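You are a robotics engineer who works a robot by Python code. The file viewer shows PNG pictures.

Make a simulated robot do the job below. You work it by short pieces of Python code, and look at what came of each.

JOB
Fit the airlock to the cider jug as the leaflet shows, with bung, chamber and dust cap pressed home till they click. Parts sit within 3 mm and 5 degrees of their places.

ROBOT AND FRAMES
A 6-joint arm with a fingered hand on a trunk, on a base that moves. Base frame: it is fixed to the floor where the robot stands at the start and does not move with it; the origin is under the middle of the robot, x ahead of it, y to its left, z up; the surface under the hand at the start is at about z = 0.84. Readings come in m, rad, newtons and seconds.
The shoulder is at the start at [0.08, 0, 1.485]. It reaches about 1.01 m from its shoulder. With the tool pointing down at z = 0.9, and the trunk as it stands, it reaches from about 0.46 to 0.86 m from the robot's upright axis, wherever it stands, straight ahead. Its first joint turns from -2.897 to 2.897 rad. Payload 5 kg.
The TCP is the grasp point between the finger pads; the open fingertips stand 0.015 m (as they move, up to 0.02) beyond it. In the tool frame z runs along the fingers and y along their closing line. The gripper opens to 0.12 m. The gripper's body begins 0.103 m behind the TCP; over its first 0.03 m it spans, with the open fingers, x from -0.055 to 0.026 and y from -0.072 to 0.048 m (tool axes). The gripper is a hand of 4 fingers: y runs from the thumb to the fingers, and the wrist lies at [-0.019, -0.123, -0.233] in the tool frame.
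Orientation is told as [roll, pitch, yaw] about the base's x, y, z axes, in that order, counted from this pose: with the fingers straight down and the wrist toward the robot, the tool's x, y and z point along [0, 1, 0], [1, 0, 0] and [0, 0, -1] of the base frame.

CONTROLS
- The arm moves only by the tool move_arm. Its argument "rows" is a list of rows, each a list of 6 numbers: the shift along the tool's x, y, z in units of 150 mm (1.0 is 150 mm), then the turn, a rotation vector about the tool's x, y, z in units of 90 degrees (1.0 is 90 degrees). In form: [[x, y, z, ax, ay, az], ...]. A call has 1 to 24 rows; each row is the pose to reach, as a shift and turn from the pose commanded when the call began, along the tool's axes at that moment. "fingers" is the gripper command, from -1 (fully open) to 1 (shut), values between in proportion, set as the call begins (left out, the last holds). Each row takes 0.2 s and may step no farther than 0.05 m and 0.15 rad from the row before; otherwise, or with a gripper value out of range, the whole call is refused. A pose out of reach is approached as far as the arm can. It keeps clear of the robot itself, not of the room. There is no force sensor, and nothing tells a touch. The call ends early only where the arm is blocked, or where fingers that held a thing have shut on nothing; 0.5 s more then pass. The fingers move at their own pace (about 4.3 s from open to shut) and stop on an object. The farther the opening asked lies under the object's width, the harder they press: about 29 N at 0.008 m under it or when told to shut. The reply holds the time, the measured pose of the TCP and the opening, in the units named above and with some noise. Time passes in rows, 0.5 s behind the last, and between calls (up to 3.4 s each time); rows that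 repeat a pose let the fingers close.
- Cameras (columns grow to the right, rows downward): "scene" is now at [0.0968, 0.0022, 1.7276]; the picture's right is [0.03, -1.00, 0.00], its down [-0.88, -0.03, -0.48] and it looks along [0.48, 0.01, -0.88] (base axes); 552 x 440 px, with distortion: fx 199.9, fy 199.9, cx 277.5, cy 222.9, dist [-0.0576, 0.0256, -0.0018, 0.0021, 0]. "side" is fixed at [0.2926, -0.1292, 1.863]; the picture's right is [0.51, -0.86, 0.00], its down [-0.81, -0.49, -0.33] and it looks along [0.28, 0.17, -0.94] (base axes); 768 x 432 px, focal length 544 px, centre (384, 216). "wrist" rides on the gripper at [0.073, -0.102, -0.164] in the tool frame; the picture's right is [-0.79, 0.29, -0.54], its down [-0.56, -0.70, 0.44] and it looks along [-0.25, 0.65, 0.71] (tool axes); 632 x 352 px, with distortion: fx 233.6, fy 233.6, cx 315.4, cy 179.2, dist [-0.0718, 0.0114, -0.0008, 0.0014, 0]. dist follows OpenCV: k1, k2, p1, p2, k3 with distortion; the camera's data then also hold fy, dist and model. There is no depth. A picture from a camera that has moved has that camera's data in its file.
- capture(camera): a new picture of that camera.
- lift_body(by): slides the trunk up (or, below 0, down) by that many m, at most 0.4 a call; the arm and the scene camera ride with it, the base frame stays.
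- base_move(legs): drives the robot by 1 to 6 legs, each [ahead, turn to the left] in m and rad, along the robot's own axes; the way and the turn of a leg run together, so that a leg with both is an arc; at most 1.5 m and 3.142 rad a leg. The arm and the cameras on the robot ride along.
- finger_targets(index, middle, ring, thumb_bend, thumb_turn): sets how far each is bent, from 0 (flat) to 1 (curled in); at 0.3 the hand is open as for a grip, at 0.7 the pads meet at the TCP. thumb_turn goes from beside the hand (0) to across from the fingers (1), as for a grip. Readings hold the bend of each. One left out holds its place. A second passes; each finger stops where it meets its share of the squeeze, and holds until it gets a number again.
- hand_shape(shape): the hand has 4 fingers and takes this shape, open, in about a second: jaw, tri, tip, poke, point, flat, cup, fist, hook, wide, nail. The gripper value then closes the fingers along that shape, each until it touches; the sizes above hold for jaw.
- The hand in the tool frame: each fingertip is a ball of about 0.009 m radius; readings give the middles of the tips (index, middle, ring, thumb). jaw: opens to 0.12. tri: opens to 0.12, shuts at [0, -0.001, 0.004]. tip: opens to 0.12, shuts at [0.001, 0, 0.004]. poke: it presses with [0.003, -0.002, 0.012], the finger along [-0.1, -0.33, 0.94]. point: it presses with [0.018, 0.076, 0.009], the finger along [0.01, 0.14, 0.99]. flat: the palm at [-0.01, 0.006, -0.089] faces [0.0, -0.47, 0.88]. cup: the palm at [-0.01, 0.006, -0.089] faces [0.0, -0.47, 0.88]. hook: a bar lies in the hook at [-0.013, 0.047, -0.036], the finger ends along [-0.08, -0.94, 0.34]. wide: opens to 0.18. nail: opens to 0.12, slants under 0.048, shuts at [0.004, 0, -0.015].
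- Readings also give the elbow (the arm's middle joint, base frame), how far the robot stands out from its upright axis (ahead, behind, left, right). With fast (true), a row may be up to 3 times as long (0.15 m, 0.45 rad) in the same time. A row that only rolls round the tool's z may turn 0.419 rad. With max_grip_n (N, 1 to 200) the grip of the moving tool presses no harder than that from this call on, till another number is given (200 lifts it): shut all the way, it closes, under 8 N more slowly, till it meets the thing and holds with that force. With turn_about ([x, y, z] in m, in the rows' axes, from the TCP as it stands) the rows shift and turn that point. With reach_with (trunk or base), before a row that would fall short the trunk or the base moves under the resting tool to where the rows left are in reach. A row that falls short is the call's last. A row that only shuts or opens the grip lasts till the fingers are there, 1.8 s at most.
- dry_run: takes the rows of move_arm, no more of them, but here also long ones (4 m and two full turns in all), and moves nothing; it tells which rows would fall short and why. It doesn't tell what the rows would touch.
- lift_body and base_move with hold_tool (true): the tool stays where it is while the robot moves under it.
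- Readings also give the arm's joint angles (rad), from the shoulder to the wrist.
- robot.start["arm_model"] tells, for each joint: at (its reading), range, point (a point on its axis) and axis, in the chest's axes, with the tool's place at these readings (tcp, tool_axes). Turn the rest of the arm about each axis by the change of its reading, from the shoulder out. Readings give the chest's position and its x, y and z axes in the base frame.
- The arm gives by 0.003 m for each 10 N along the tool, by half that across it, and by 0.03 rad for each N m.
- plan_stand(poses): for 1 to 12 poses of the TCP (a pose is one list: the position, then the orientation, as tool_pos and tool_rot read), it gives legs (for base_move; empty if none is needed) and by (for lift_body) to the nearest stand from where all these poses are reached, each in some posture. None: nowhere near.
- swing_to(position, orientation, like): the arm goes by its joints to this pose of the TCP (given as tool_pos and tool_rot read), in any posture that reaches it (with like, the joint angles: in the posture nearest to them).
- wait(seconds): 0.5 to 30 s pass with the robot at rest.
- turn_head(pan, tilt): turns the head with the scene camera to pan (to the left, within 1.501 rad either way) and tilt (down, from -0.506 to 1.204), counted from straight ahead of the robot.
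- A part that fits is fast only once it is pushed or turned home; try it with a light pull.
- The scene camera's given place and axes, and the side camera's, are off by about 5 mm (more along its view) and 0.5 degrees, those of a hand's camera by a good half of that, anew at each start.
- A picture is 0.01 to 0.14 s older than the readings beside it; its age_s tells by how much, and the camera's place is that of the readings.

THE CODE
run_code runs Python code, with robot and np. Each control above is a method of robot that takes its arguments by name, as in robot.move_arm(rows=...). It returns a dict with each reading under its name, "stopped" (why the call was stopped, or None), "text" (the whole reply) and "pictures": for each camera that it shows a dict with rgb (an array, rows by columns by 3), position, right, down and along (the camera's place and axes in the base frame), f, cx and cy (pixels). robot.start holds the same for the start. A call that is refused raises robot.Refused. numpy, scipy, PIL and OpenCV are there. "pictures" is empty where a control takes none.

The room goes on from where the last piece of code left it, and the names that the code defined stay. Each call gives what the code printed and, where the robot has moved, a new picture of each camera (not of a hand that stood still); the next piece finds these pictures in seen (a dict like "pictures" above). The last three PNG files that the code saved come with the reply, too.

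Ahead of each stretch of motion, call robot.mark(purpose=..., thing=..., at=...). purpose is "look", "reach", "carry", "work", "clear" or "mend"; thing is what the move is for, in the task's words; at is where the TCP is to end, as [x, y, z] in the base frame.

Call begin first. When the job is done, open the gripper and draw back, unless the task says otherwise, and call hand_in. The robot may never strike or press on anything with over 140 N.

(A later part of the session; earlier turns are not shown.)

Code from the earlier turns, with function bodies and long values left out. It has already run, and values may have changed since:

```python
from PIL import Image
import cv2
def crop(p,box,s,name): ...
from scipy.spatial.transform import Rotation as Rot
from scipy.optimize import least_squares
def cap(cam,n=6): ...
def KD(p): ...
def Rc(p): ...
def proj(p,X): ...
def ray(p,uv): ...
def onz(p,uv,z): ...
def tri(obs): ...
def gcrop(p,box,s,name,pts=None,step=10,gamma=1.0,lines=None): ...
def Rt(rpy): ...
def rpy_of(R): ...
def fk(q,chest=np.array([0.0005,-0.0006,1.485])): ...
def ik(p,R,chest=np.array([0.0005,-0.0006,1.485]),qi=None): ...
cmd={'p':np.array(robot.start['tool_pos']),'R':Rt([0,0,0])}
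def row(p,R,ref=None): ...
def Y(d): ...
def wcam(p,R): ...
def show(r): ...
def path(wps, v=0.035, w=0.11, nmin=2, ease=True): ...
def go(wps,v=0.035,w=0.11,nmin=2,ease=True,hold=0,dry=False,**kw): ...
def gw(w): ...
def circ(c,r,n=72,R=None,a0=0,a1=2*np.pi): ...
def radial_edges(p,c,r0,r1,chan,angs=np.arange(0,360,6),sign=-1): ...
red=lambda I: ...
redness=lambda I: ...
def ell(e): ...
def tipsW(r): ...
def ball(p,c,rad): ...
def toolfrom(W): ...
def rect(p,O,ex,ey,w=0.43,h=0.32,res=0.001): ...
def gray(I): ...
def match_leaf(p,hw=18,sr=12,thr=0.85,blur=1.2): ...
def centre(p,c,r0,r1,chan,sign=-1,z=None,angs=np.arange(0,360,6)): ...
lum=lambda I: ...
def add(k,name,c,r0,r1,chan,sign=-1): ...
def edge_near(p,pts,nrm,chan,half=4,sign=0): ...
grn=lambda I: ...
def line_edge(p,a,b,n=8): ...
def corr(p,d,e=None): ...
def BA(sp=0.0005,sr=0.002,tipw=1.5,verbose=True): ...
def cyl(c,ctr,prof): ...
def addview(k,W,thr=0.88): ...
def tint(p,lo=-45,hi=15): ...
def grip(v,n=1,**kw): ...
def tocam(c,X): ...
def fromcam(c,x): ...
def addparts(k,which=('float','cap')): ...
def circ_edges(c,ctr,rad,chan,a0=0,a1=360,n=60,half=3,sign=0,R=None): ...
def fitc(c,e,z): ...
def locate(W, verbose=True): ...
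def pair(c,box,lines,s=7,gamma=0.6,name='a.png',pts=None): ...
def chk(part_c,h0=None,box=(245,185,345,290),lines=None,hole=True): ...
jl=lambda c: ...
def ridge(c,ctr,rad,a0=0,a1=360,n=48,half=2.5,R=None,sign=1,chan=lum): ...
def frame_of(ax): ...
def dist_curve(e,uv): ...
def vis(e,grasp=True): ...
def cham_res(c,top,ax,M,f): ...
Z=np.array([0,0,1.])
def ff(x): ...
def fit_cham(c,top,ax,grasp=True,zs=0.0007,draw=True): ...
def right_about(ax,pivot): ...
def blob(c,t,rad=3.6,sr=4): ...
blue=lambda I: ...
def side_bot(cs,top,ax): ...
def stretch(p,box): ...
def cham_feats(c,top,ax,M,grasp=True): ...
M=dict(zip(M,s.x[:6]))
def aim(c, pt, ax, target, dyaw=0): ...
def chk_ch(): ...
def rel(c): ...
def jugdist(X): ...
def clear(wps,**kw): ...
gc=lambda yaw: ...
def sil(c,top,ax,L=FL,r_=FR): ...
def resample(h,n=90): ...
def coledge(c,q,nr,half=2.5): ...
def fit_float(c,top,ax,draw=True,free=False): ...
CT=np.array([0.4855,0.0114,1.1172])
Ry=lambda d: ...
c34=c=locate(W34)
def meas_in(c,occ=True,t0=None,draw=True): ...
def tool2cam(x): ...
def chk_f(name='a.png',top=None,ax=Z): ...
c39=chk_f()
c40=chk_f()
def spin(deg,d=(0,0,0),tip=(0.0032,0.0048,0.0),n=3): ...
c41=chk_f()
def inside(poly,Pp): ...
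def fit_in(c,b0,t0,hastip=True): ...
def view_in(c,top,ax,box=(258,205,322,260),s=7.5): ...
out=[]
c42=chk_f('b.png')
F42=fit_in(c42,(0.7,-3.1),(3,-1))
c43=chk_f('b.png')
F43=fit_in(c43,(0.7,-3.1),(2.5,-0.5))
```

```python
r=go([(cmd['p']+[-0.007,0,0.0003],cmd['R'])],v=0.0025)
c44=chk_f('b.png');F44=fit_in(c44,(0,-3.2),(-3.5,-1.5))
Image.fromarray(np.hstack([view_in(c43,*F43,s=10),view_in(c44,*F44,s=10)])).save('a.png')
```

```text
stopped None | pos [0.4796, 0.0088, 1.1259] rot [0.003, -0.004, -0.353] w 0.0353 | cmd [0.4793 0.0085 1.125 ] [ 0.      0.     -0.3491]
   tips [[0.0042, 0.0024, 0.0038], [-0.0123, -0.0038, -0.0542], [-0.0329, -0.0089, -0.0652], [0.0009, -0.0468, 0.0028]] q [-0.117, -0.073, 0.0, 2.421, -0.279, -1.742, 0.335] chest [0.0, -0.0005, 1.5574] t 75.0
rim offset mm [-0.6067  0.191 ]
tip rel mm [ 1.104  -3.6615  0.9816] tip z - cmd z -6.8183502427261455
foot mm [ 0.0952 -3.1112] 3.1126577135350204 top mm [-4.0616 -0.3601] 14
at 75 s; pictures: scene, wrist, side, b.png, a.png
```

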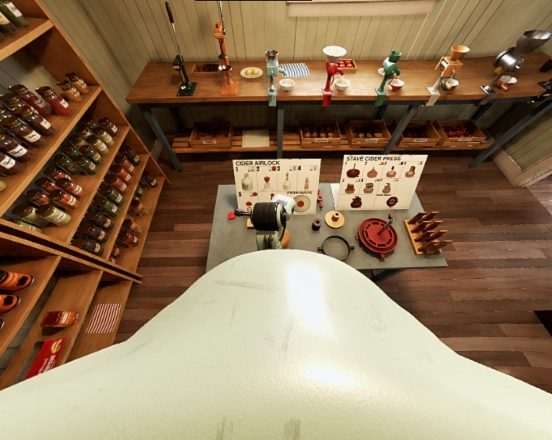

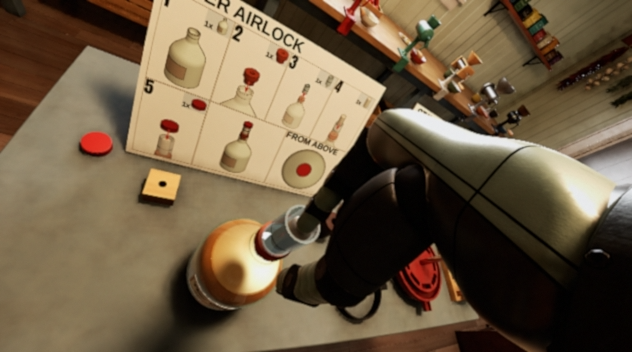

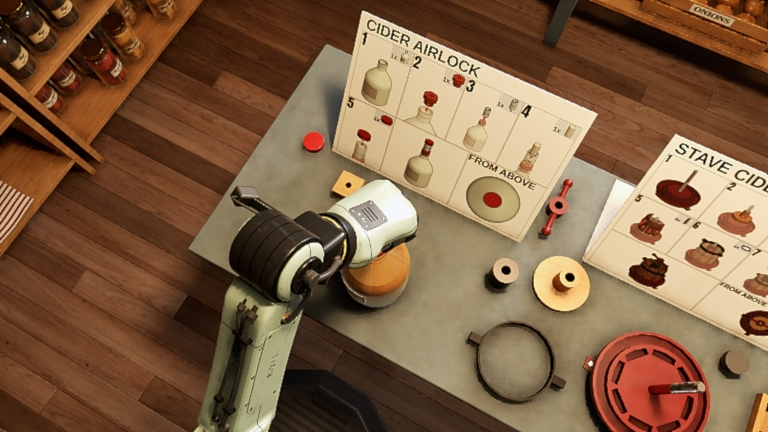

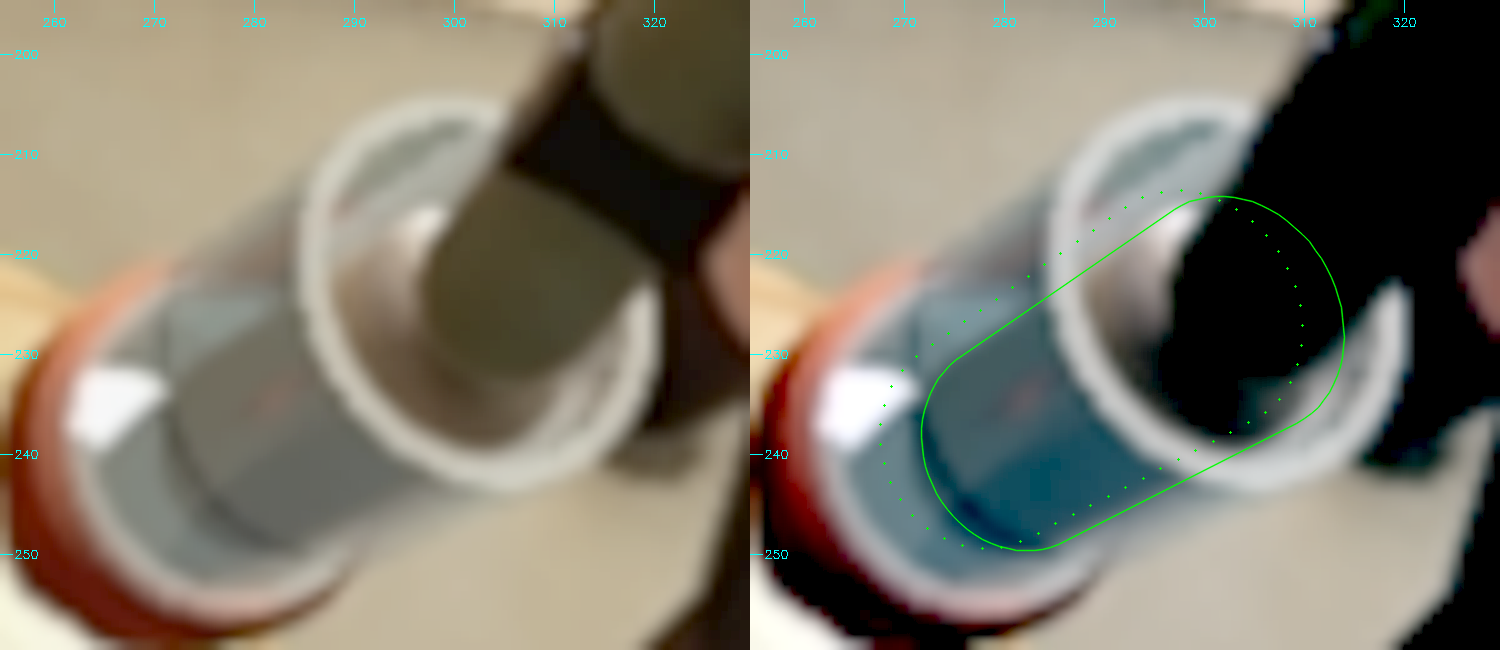

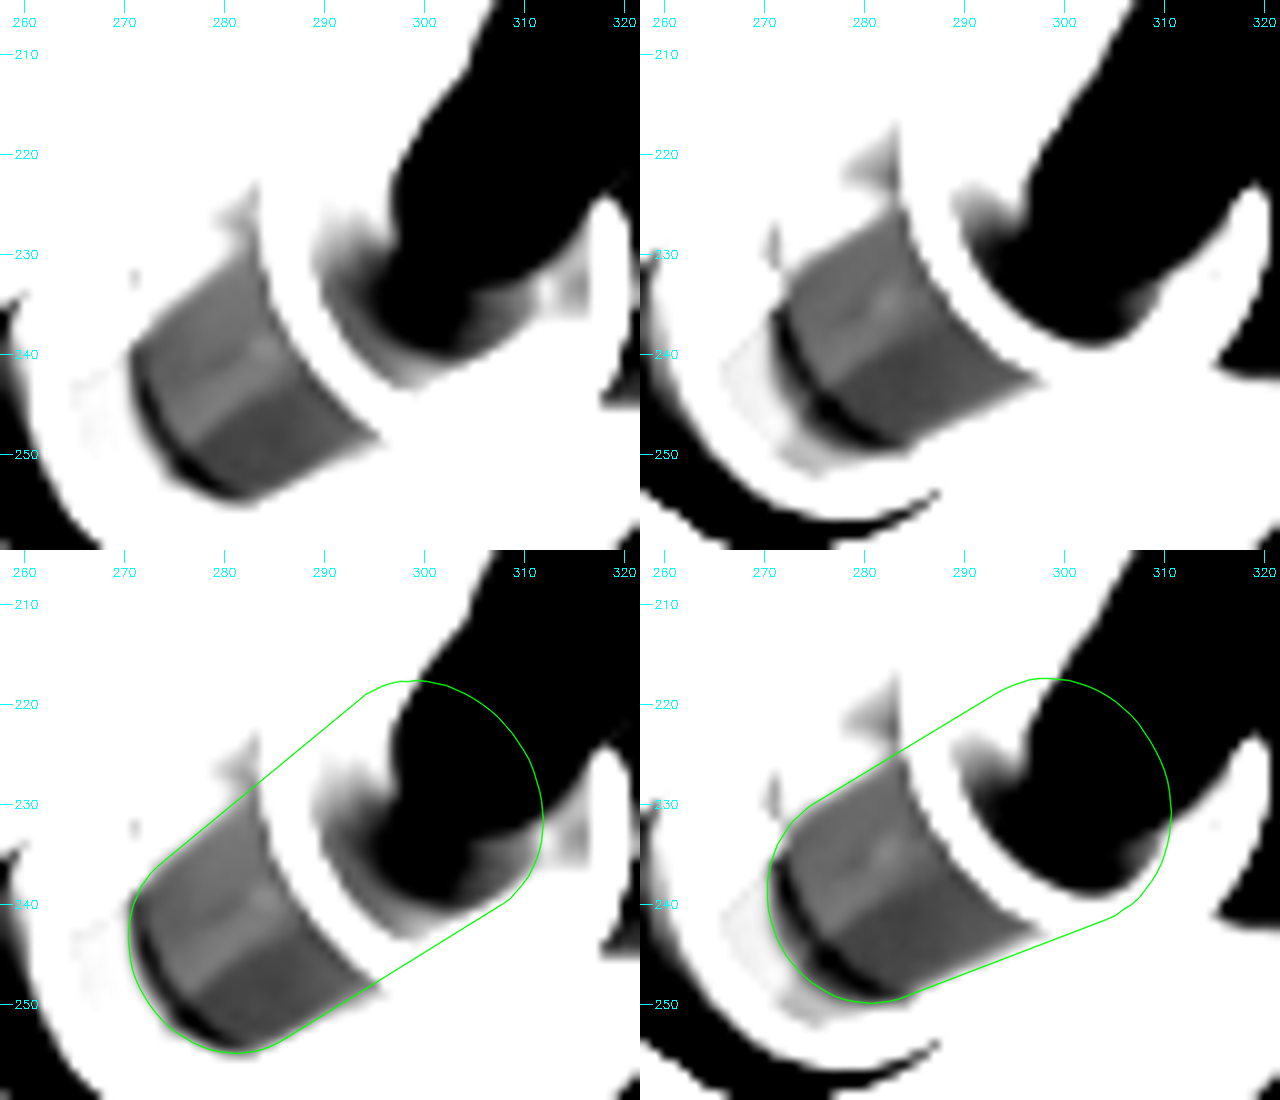

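```python
r=spin(22,(-0.0004,0.0,0.0),tip=(0.0042,0.003,0),n=4)
c45=chk_f('b.png');F45=fit_in(c45,(0,-3.2),(-3.5,-1.0))
Image.fromarray(np.hstack([view_in(c44,*F44,s=10),view_in(c45,*F45,s=10)])).save('a.png')
```

```text
stopped None | pos [0.4799, 0.0072, 1.1265] rot [0.0, 0.001, 0.029] w 0.0354 | cmd [0.4803 0.0072 1.125 ] [-0.      0.      0.0349]
   tips [[0.0042, 0.0024, 0.0038], [-0.0123, -0.0038, -0.0542], [-0.0329, -0.0089, -0.0652], [0.0009, -0.0468, 0.0028]] q [0.056, -0.072, 0.0, 2.421, 0.052, -1.705, -0.061] chest [0.0004, -0.0006, 1.5574] t 76.9
rim offset mm [ 0.3858 -0.6862]
tip rel mm [ 0.9425 -1.2818  1.6787] tip z - cmd z -6.1213267633233315
foot mm [-0.0599 -1.4784] 1.479639768314555 top mm [-3.8438 -0.1071] 12
at 77 s; pictures: scene, wrist, side, b.png, a.png
```

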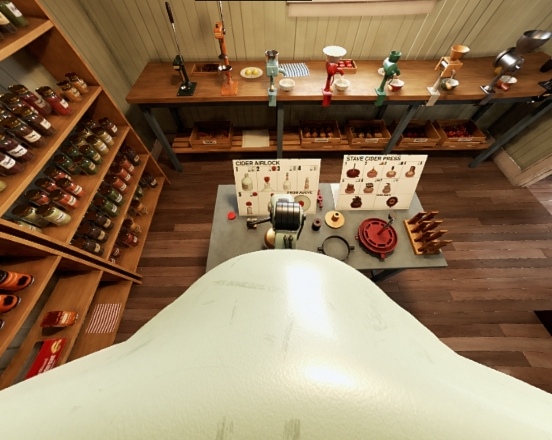

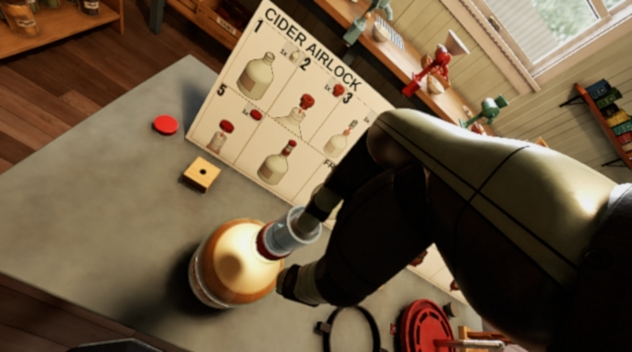

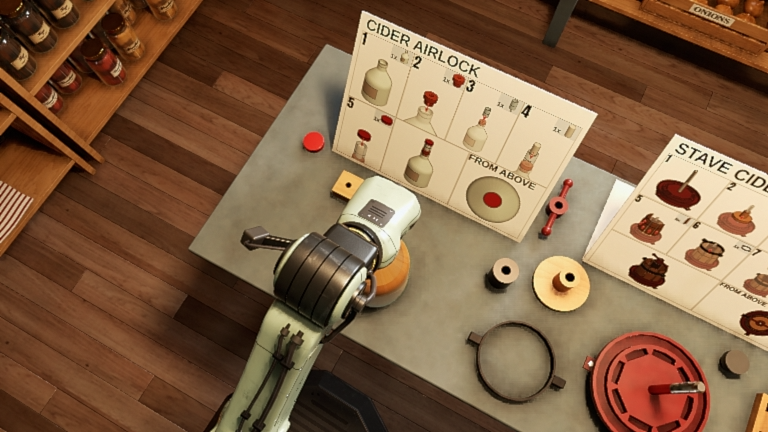

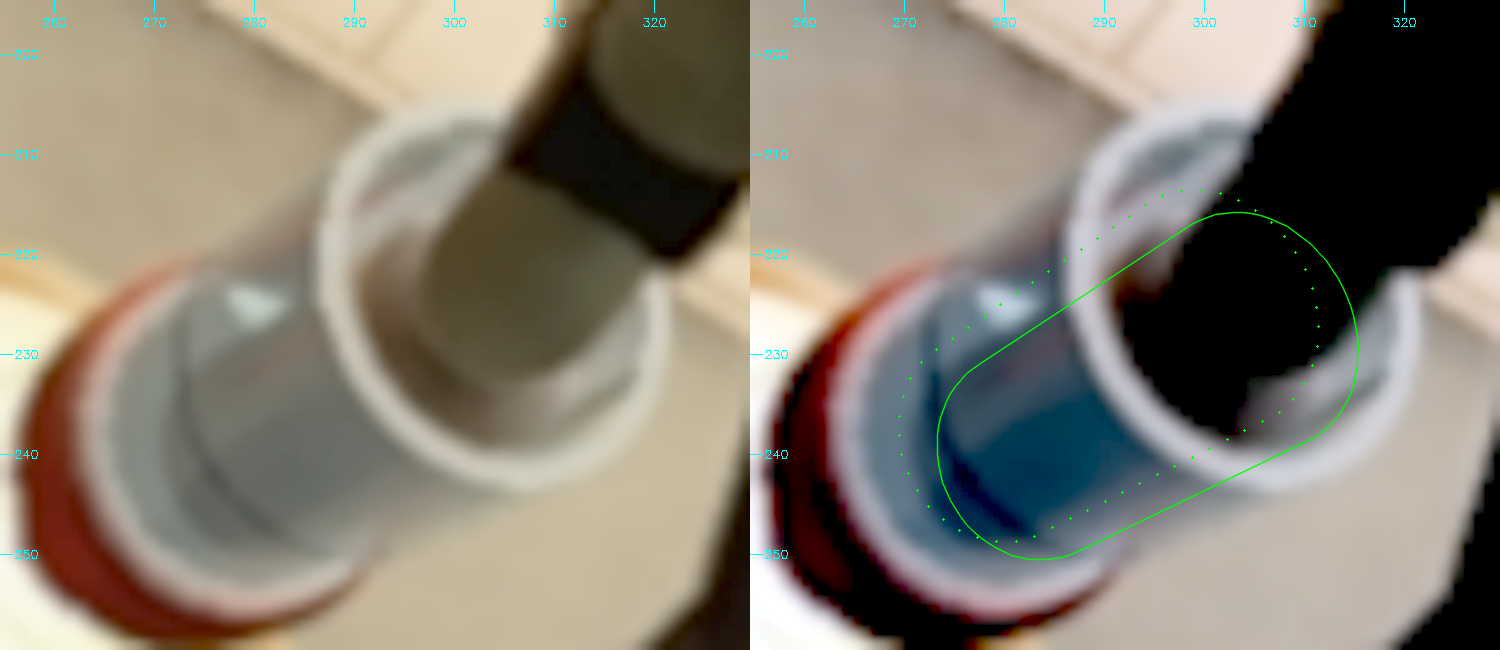

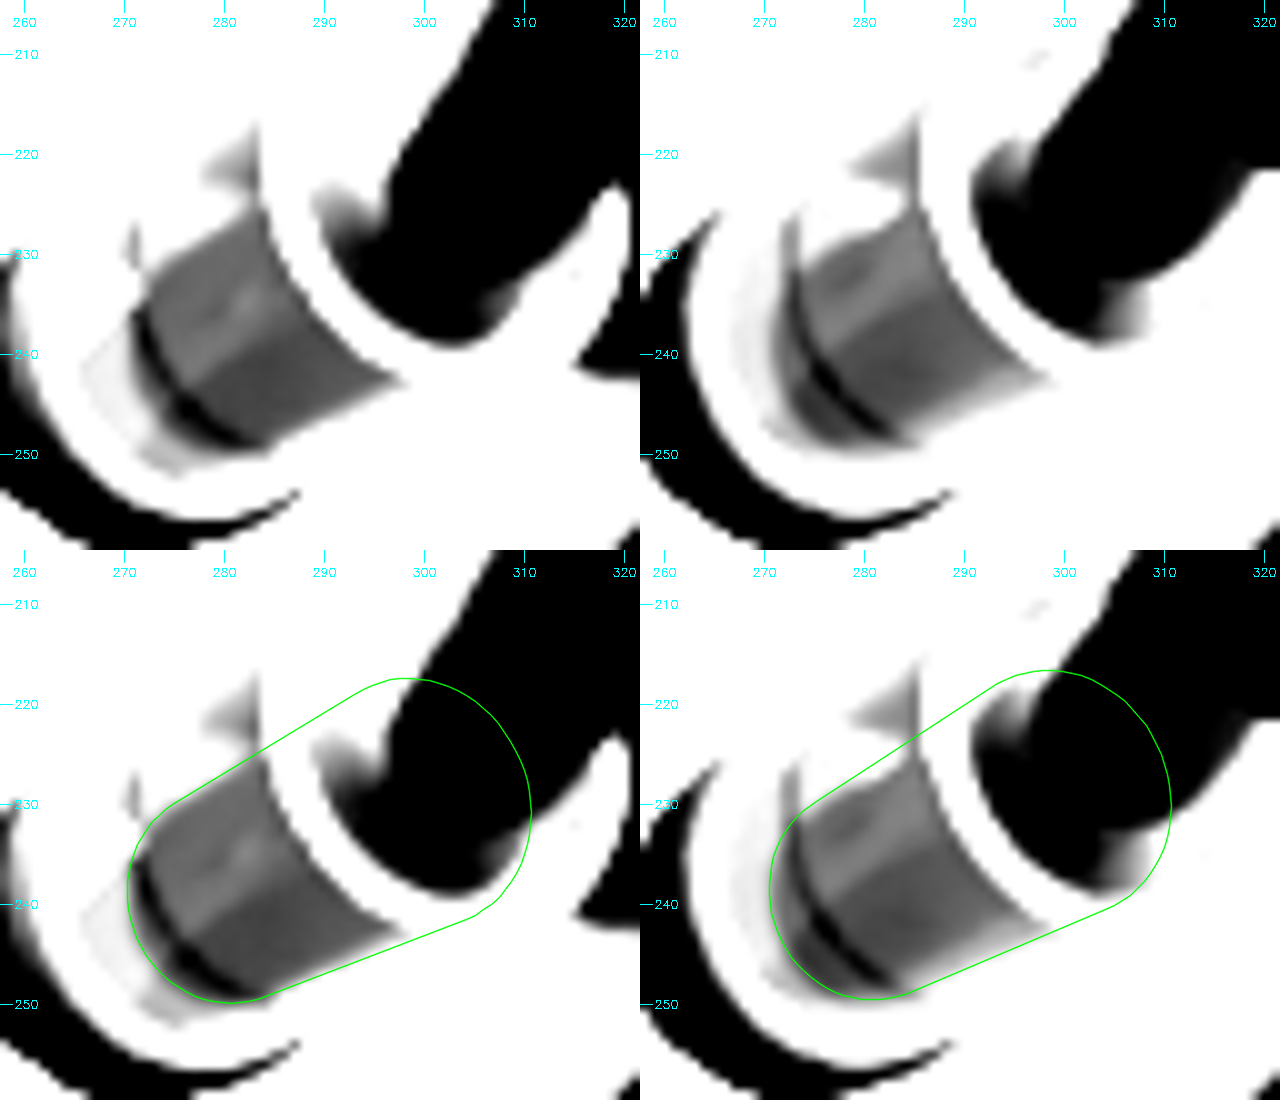

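```python
r=spin(16,(0.0,-0.0003,0.0),tip=(0.0042,0.003,0),n=3)
c46=chk_f('b.png');F46=fit_in(c46,(0,-1),(-3.5,-0.5))
Image.fromarray(np.hstack([view_in(c45,*F45,s=10),view_in(c46,*F46,s=10)])).save('a.png')
```

```text
stopped None | pos [0.4835, 0.0069, 1.1255] rot [0.002, 0.0, 0.314] w 0.0354 | cmd [0.4816 0.0062 1.125 ] [0.     0.     0.3142]
   tips [[0.0042, 0.0024, 0.0038], [-0.0123, -0.0038, -0.0542], [-0.0329, -0.0089, -0.0652], [0.0009, -0.0468, 0.0028]] q [0.171, -0.035, 0.0, 2.379, 0.29, -1.747, -0.344] chest [0.0002, -0.0007, 1.5574] t 78.5
rim offset mm [ 0.6004 -0.732 ]
tip rel mm [ 2.2283 -0.5925  1.3403] tip z - cmd z -6.4596801595202535
foot mm [-1.0107 -1.8323] 2.092587689125333 top mm [-5.175  -0.6868] 14
at 79 s; pictures: scene, wrist, side, b.png, a.png
```

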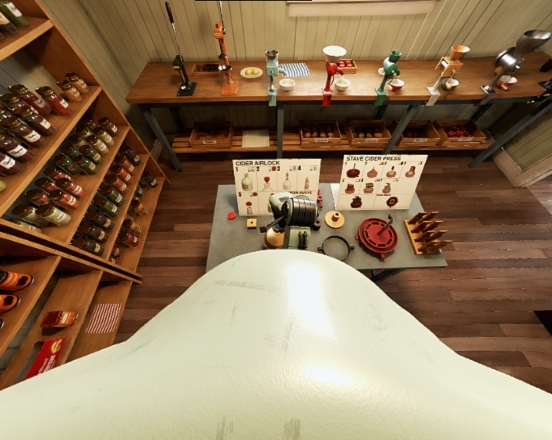

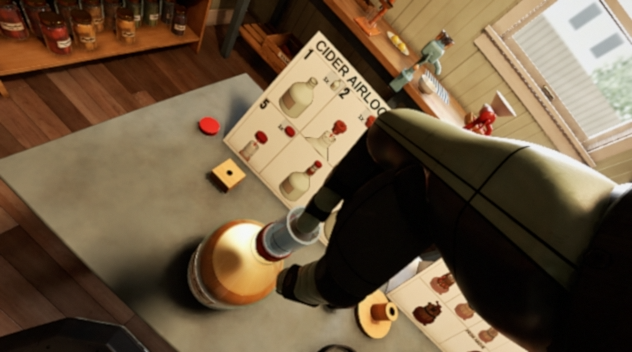

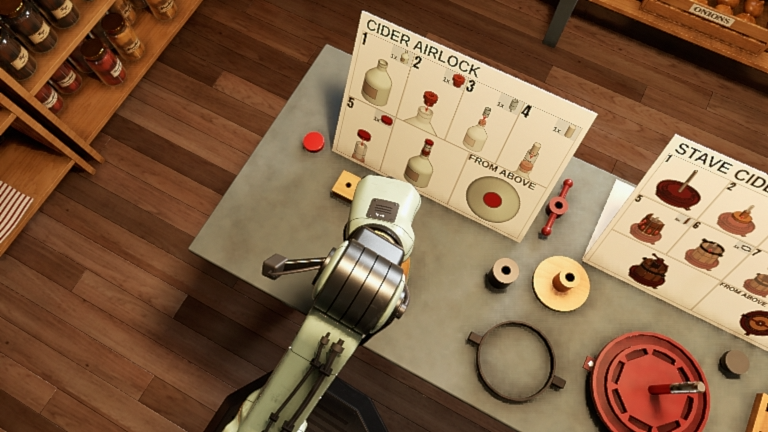

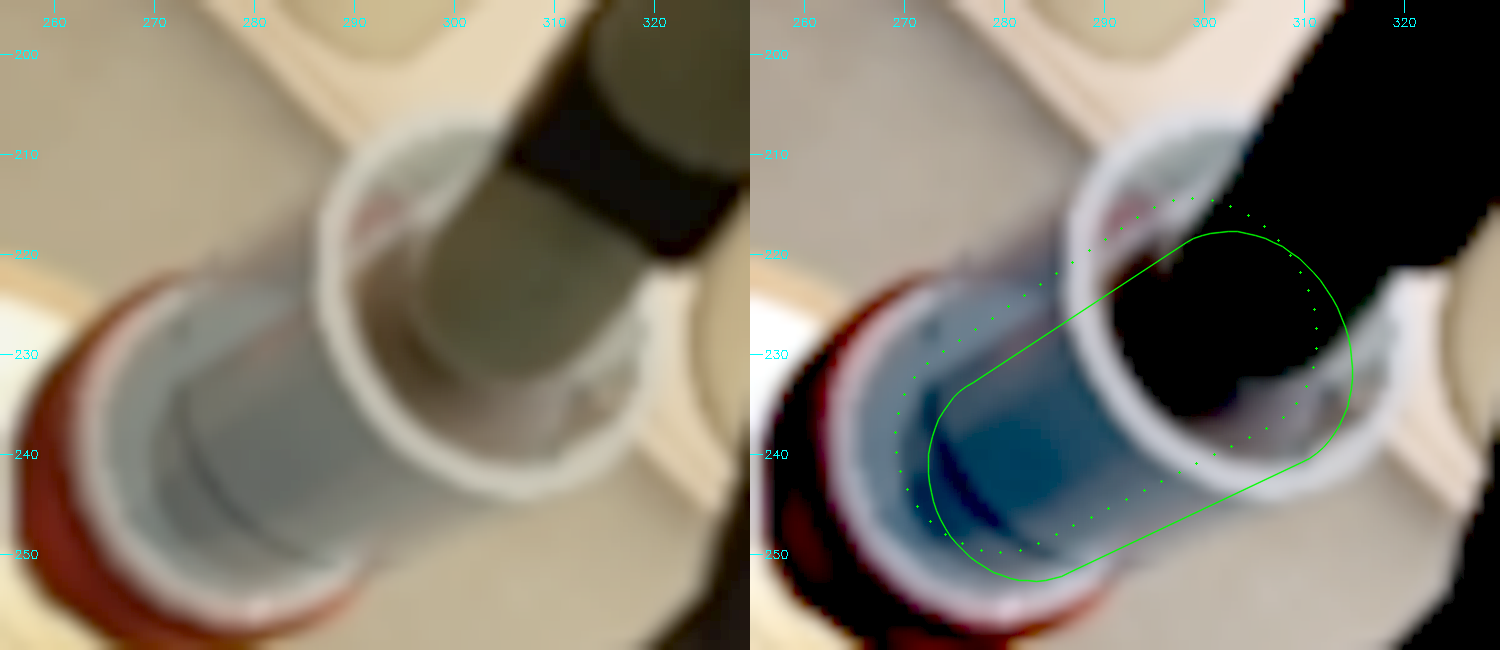

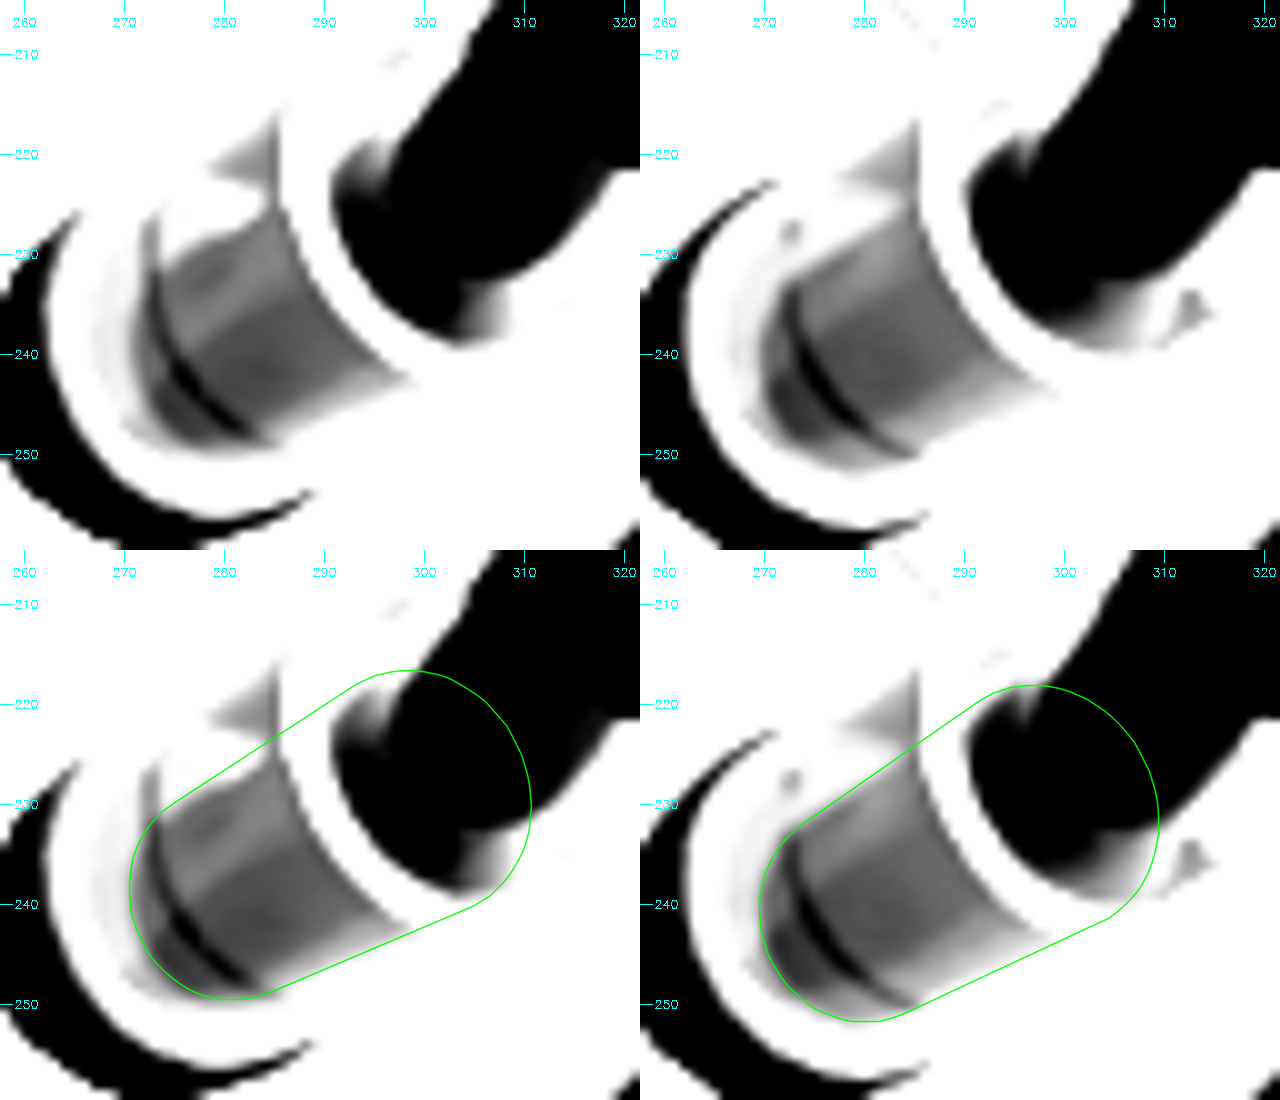

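```python
p=cmd['p']+[0.0042,-0.001,0]
r=go([(p,cmd['R']),(p+[0,0,0.004],cmd['R']),(p+[0.001,0,0.03],cmd['R'])],v=0.004)
W47=cap('wrist',20);c47=c=locate(W47)
x,t,e=meas_in(c,False,t0=proj(c,CT+[-0.0005,-0.002,-0.0065])[0])
c['position']=c['position']-np.r_[x[:2]-CT[:2],0]
F47=fit_in(c,(0,-2),(0,-2),False)
box=(245,200,320,265)
Image.fromarray(np.hstack([gcrop(c,box,10,'a.png',gamma=0.8),gcrop(c,box,10,'a.png',pts=e,lines=[sil(c,CT-[0,0,0.0065],Z)],gamma=0.8)])).save('a.png')
```

```text
stopped None | pos [0.4858, 0.0052, 1.1549] rot [0.002, -0.002, 0.314] w 0.0354 | cmd [0.4868 0.0052 1.155 ] [0.     0.     0.3142]
   tips [[0.0042, 0.0024, 0.0038], [-0.0123, -0.0038, -0.0542], [-0.0329, -0.0089, -0.0652], [0.0009, -0.0468, 0.0028]] q [0.173, 0.035, 0.0, 2.414, 0.298, -1.848, -0.316] chest [0.0004, -0.0005, 1.5574] t 81.2
locate 15 [-0.0003 -0.      0.0007  0.0011 -0.0011  0.0003] 0.07936488442054278
rim [0.486  0.0112 0.0169] 9.183244763799094e-05
depth 0.0085 offset mm [ 1.2136 -2.6648] 2.928107458184227 r 0.010508419488470313
depth 0.0065 offset mm [ 0.0932 -2.3524] 2.3542106108581695 r 0.010409535823336528
depth 0.0045 offset mm [-1.0272 -2.04  ] 2.283968642596831 r 0.010310639465391793
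depth 0.0025 offset mm [-2.1476 -1.7276] 2.756170841011126 r 0.01021174364838895
depth 0 offset mm [-3.548  -1.3371] 3.791592480154549 r 0.010088109809499377
foot mm [-1.2784 -1.1966] 1.7510551371708902 top mm [ 2.2223 -2.7306] 39
at 81 s; pictures: scene, wrist, side, a.png
```

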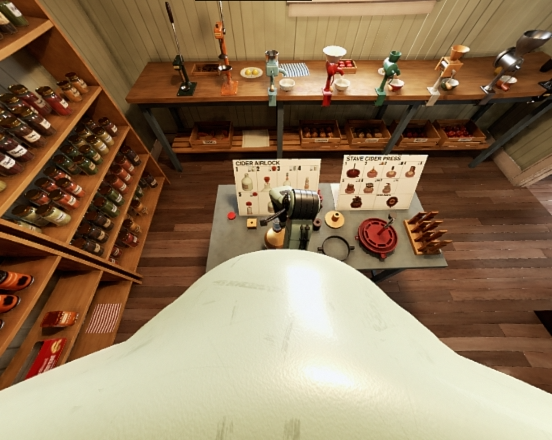

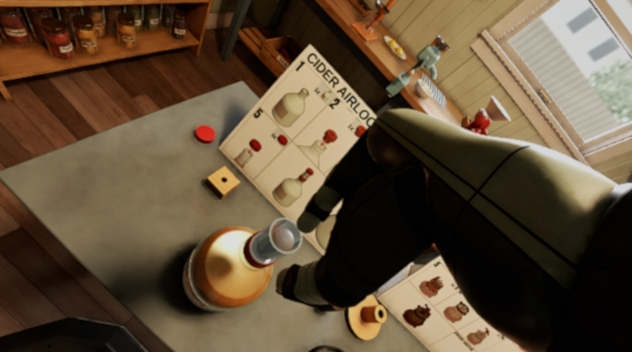

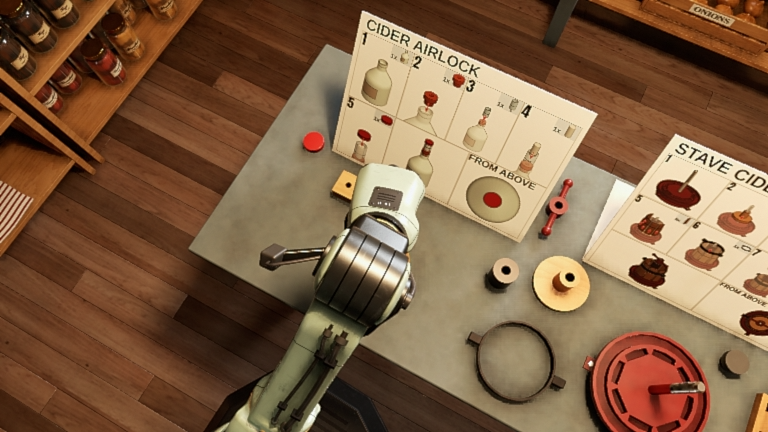

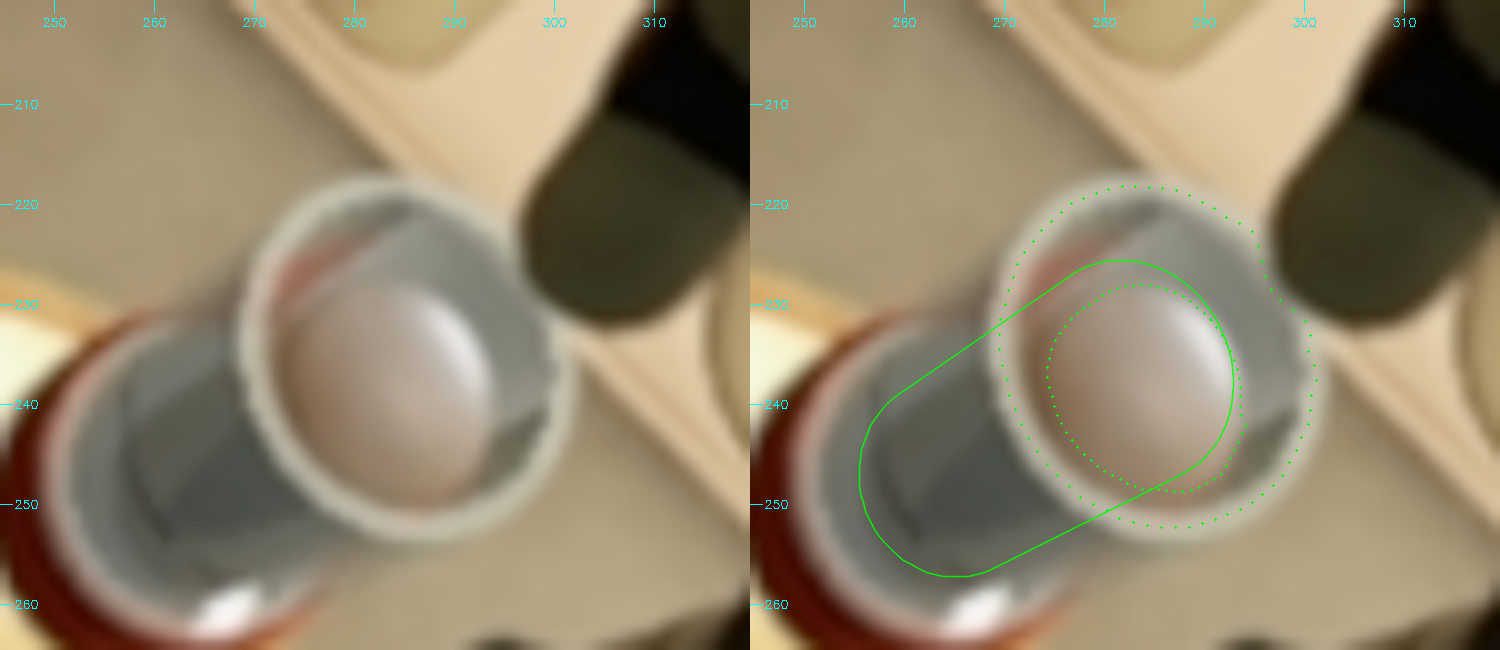

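```python
def meas2(c,t0,vmax=999,rad=0.0111):
    er=ridge(c,CT,0.0169,chan=blue,n=72);er=er[er[:,1]<vmax];x,m=fitc(c,er,CT[2]);zf=CT[2]-0.0065;t=np.r_[x[:2]+np.array(t0)/1000,zf]
    for _ in range(3):
        e,st=circ_edges(c,t,rad,lambda I:I[...,0]-0.6*I[...,1],n=72,half=2,sign=-1)
        ct=proj(c,t)[0];dn=proj(c,t-[0,0,0.04])[0]-ct;dn/=np.linalg.norm(dn)
        e=e[((e-ct)@dn<0)&(e[:,1]<vmax)&(np.abs(dist_curve(e,proj(c,circ(np.r_[x[:2],CT[2]],0.017))))>2.2)]
        Q=np.array([onz(c,u,zf) for u in e])[:,:2]
        t=np.r_[least_squares(lambda y:np.linalg.norm(Q-y,axis=1)-rad,t[:2],loss='cauchy',f_scale=0.0003).x,zf]
    o=(t[:2]-x[:2])*1000;print('float offset mm',o,np.linalg.norm(o));return o
meas2(c34,(0.5,-4.6),243);o=meas2(c47,(-1,-2.3))
tip_c=tocam(c47,onz(c47,(305.2,224.2),cmd['p'][2]-0.008));t=fromcam(c47,tip_c);print((t-CT)*1000)
robot.mark(purpose='mend',thing='float',at=[0.486,0.007,1.126])
p=cmd['p']+np.r_[CT[:2]+o/1000-t[:2],0]
R=cmd['R']
r=go([(np.r_[p[:2],1.138],R),(np.r_[p[:2],1.1255],R)],v=0.005)
c48=chk_f('b.png');F48=fit_in(c48,o,o)
r=go([(cmd['p']+[0.0048,0,0.0002],R)],v=0.002)
c49=chk_f('b.png');F49=fit_in(c49,o,o+[4,0])
Image.fromarray(np.hstack([view_in(c48,*F48,s=10),view_in(c49,*F49,s=10)])).save('a.png')
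```

```text
float offset mm [ 0.6302 -4.6774] 4.719657803782728
float offset mm [-0.6977 -2.5105] 2.605614718442173
[ 4.5322 -1.9818 29.8   ]
stopped None | pos [0.4814, 0.0057, 1.1249] rot [0.001, -0.002, 0.314] w 0.0354 | cmd [0.4816 0.0047 1.1255] [0.     0.     0.3142]
   tips [[0.0042, 0.0024, 0.0038], [-0.0123, -0.0038, -0.0542], [-0.0329, -0.0089, -0.0652], [0.0009, -0.0468, 0.0028]] q [0.176, -0.035, 0.0, 2.379, 0.293, -1.749, -0.349] chest [0.0002, -0.0005, 1.5574] t 83.1
rim offset mm [0.0253 0.117 ]
tip rel mm [-0.2699 -2.0568  0.6434] tip z - cmd z -7.656578390470736
foot mm [-0.9428 -1.6425] 1.8938501364001354 top mm [-2.8214 -1.0272] 13
stopped None | pos [0.4856, 0.0052, 1.1264] rot [0.002, 0.0, 0.314] w 0.0348 | cmd [0.4864 0.0047 1.1257] [0.     0.     0.3142]
   tips [[0.0042, 0.0024, 0.0038], [-0.0123, -0.0038, -0.0542], [-0.0329, -0.0089, -0.0652], [0.0009, -0.0468, 0.0028]] q [0.173, -0.023, 0.0, 2.368, 0.291, -1.749, -0.346] chest [0.0001, -0.0005, 1.5574] t 84.1
rim offset mm [0.5912 0.2404]
tip rel mm [ 3.2772 -1.816   0.2626] tip z - cmd z -8.237448704762507
foot mm [-0.6385 -1.5043] 1.634229339013629 top mm [ 0.2911 -1.4141] 16
at 84 s; pictures: scene, wrist, side, b.png, a.png
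```

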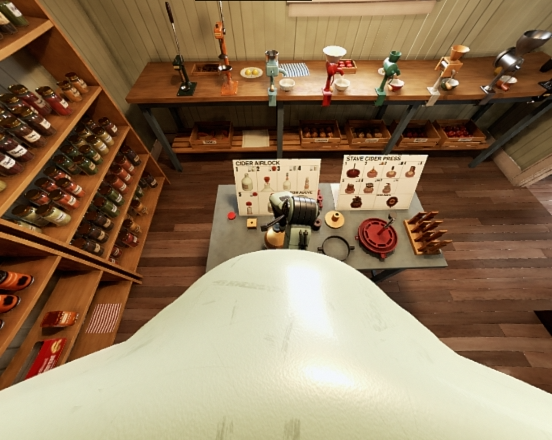

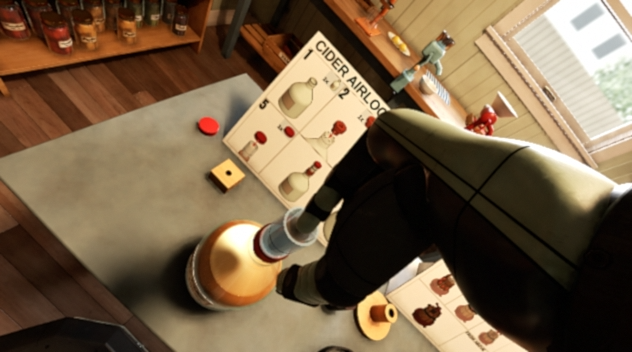

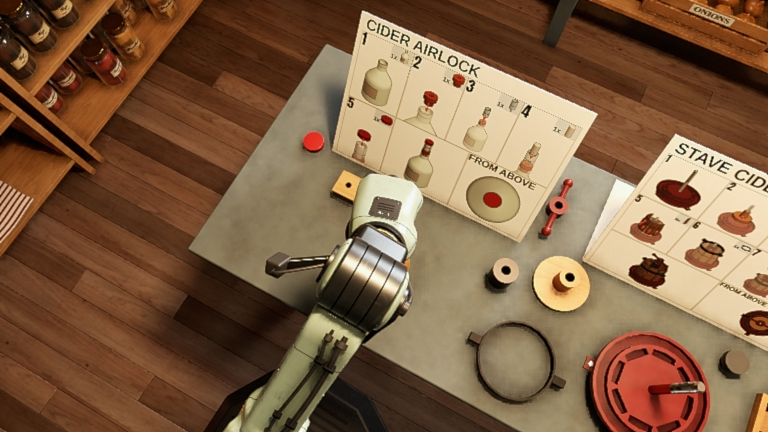

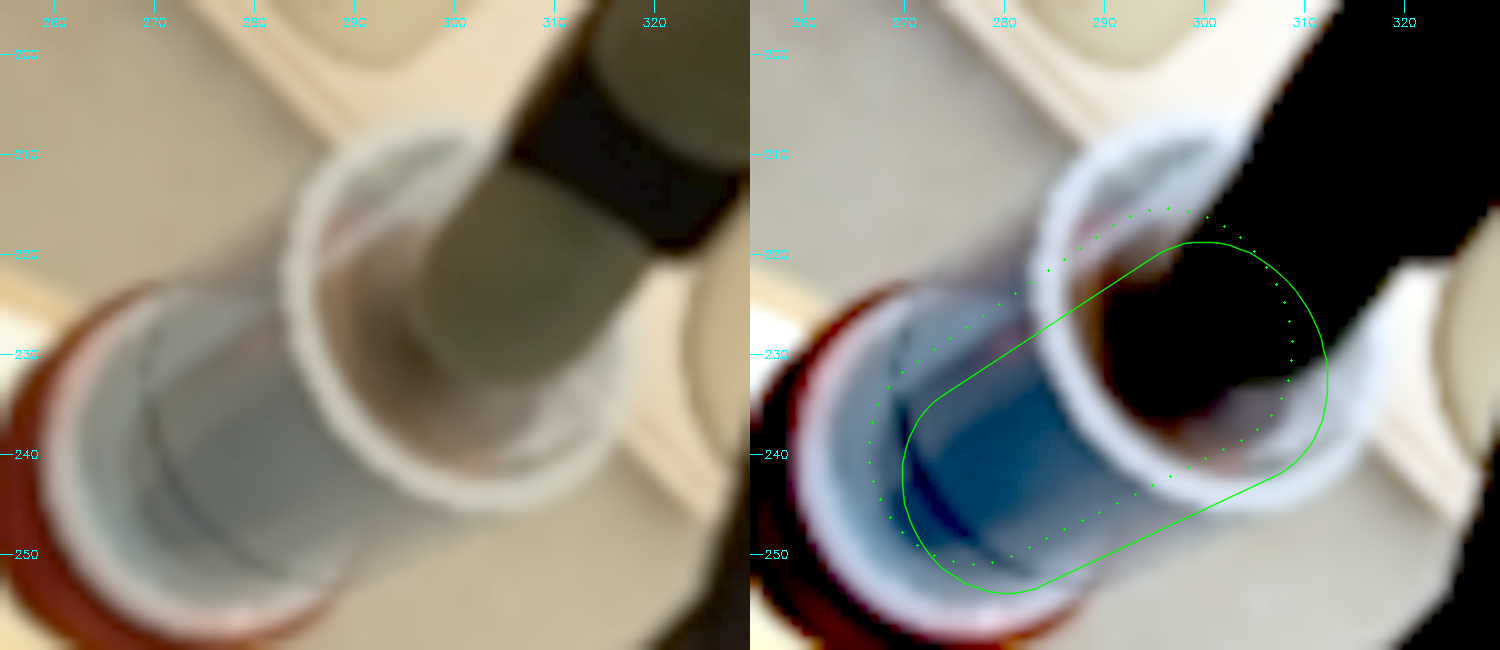

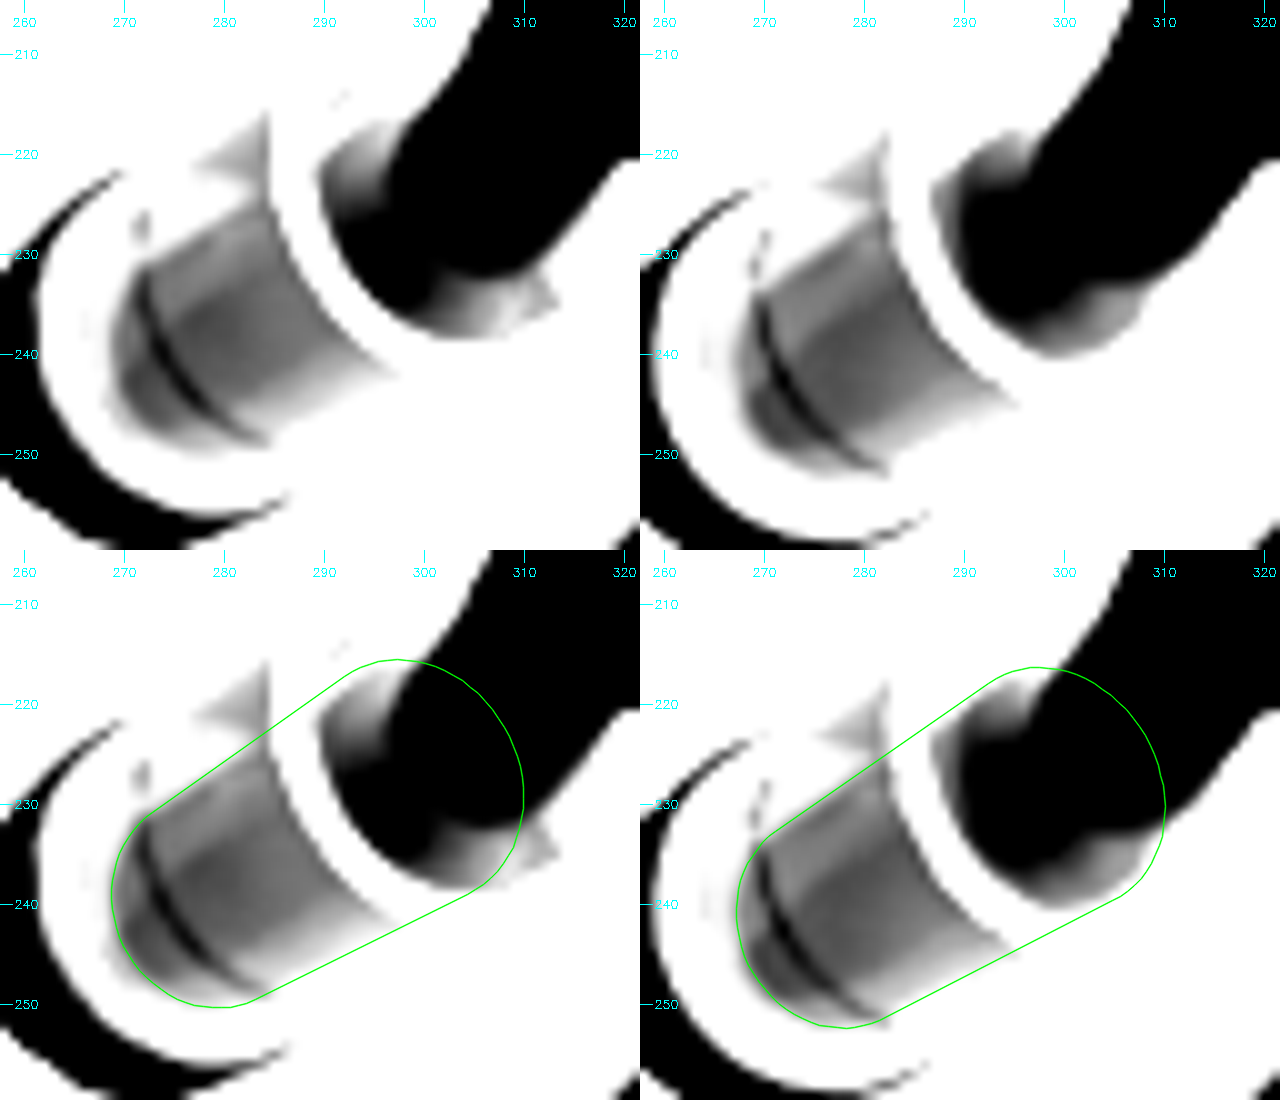

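```python
def spin2(deg,d0,d,tip=(0.0042,0.0024,0),n=4):
    p0=cmd['p']+np.array(d0);piv=p0+cmd['R']@np.array(tip);w=[(p0,cmd['R'])]
    for k in range(1,n+1):
        Rz=Rot.from_rotvec([0,0,np.radians(deg)*k/n]).as_matrix();w.append((piv+Rz@(p0-piv)+np.array(d)*k/n,Rz@cmd['R']))
    return go(w,v=0.0015,w=0.06)
r=spin2(-26,(0.0016,0,-0.0004),(0.0012,0.0004,0))
c50=chk_f('b.png');F50=fit_in(c50,(-0.5,-1),(2.5,-1.5))
Image.fromarray(np.hstack([view_in(c49,*F49,s=10),view_in(c50,*F50,s=10)])).save('a.png')
```

```text
stopped None | pos [0.4862, 0.0066, 1.1252] rot [0.001, -0.003, -0.144] w 0.0338 | cmd [0.4872 0.006  1.1253] [ 0.      0.     -0.1396]
   tips [[0.0036, 0.0018, 0.003], [-0.0123, -0.0038, -0.0542], [-0.0329, -0.0089, -0.0652], [0.0009, -0.0468, 0.0028]] q [-0.016, -0.068, 0.0, 2.412, -0.094, -1.7, 0.115] chest [0.0, -0.0004, 1.5574] t 86.7
rim offset mm [-0.0465  0.6809]
tip rel mm [ 5.5401 -3.1436  0.1212] tip z - cmd z -7.978791741889424
foot mm [-0.1077  0.8317] 0.8386543602108684 top mm [ 2.254  -0.4695] 16
at 87 s; pictures: scene, wrist, side, b.png, a.png
```

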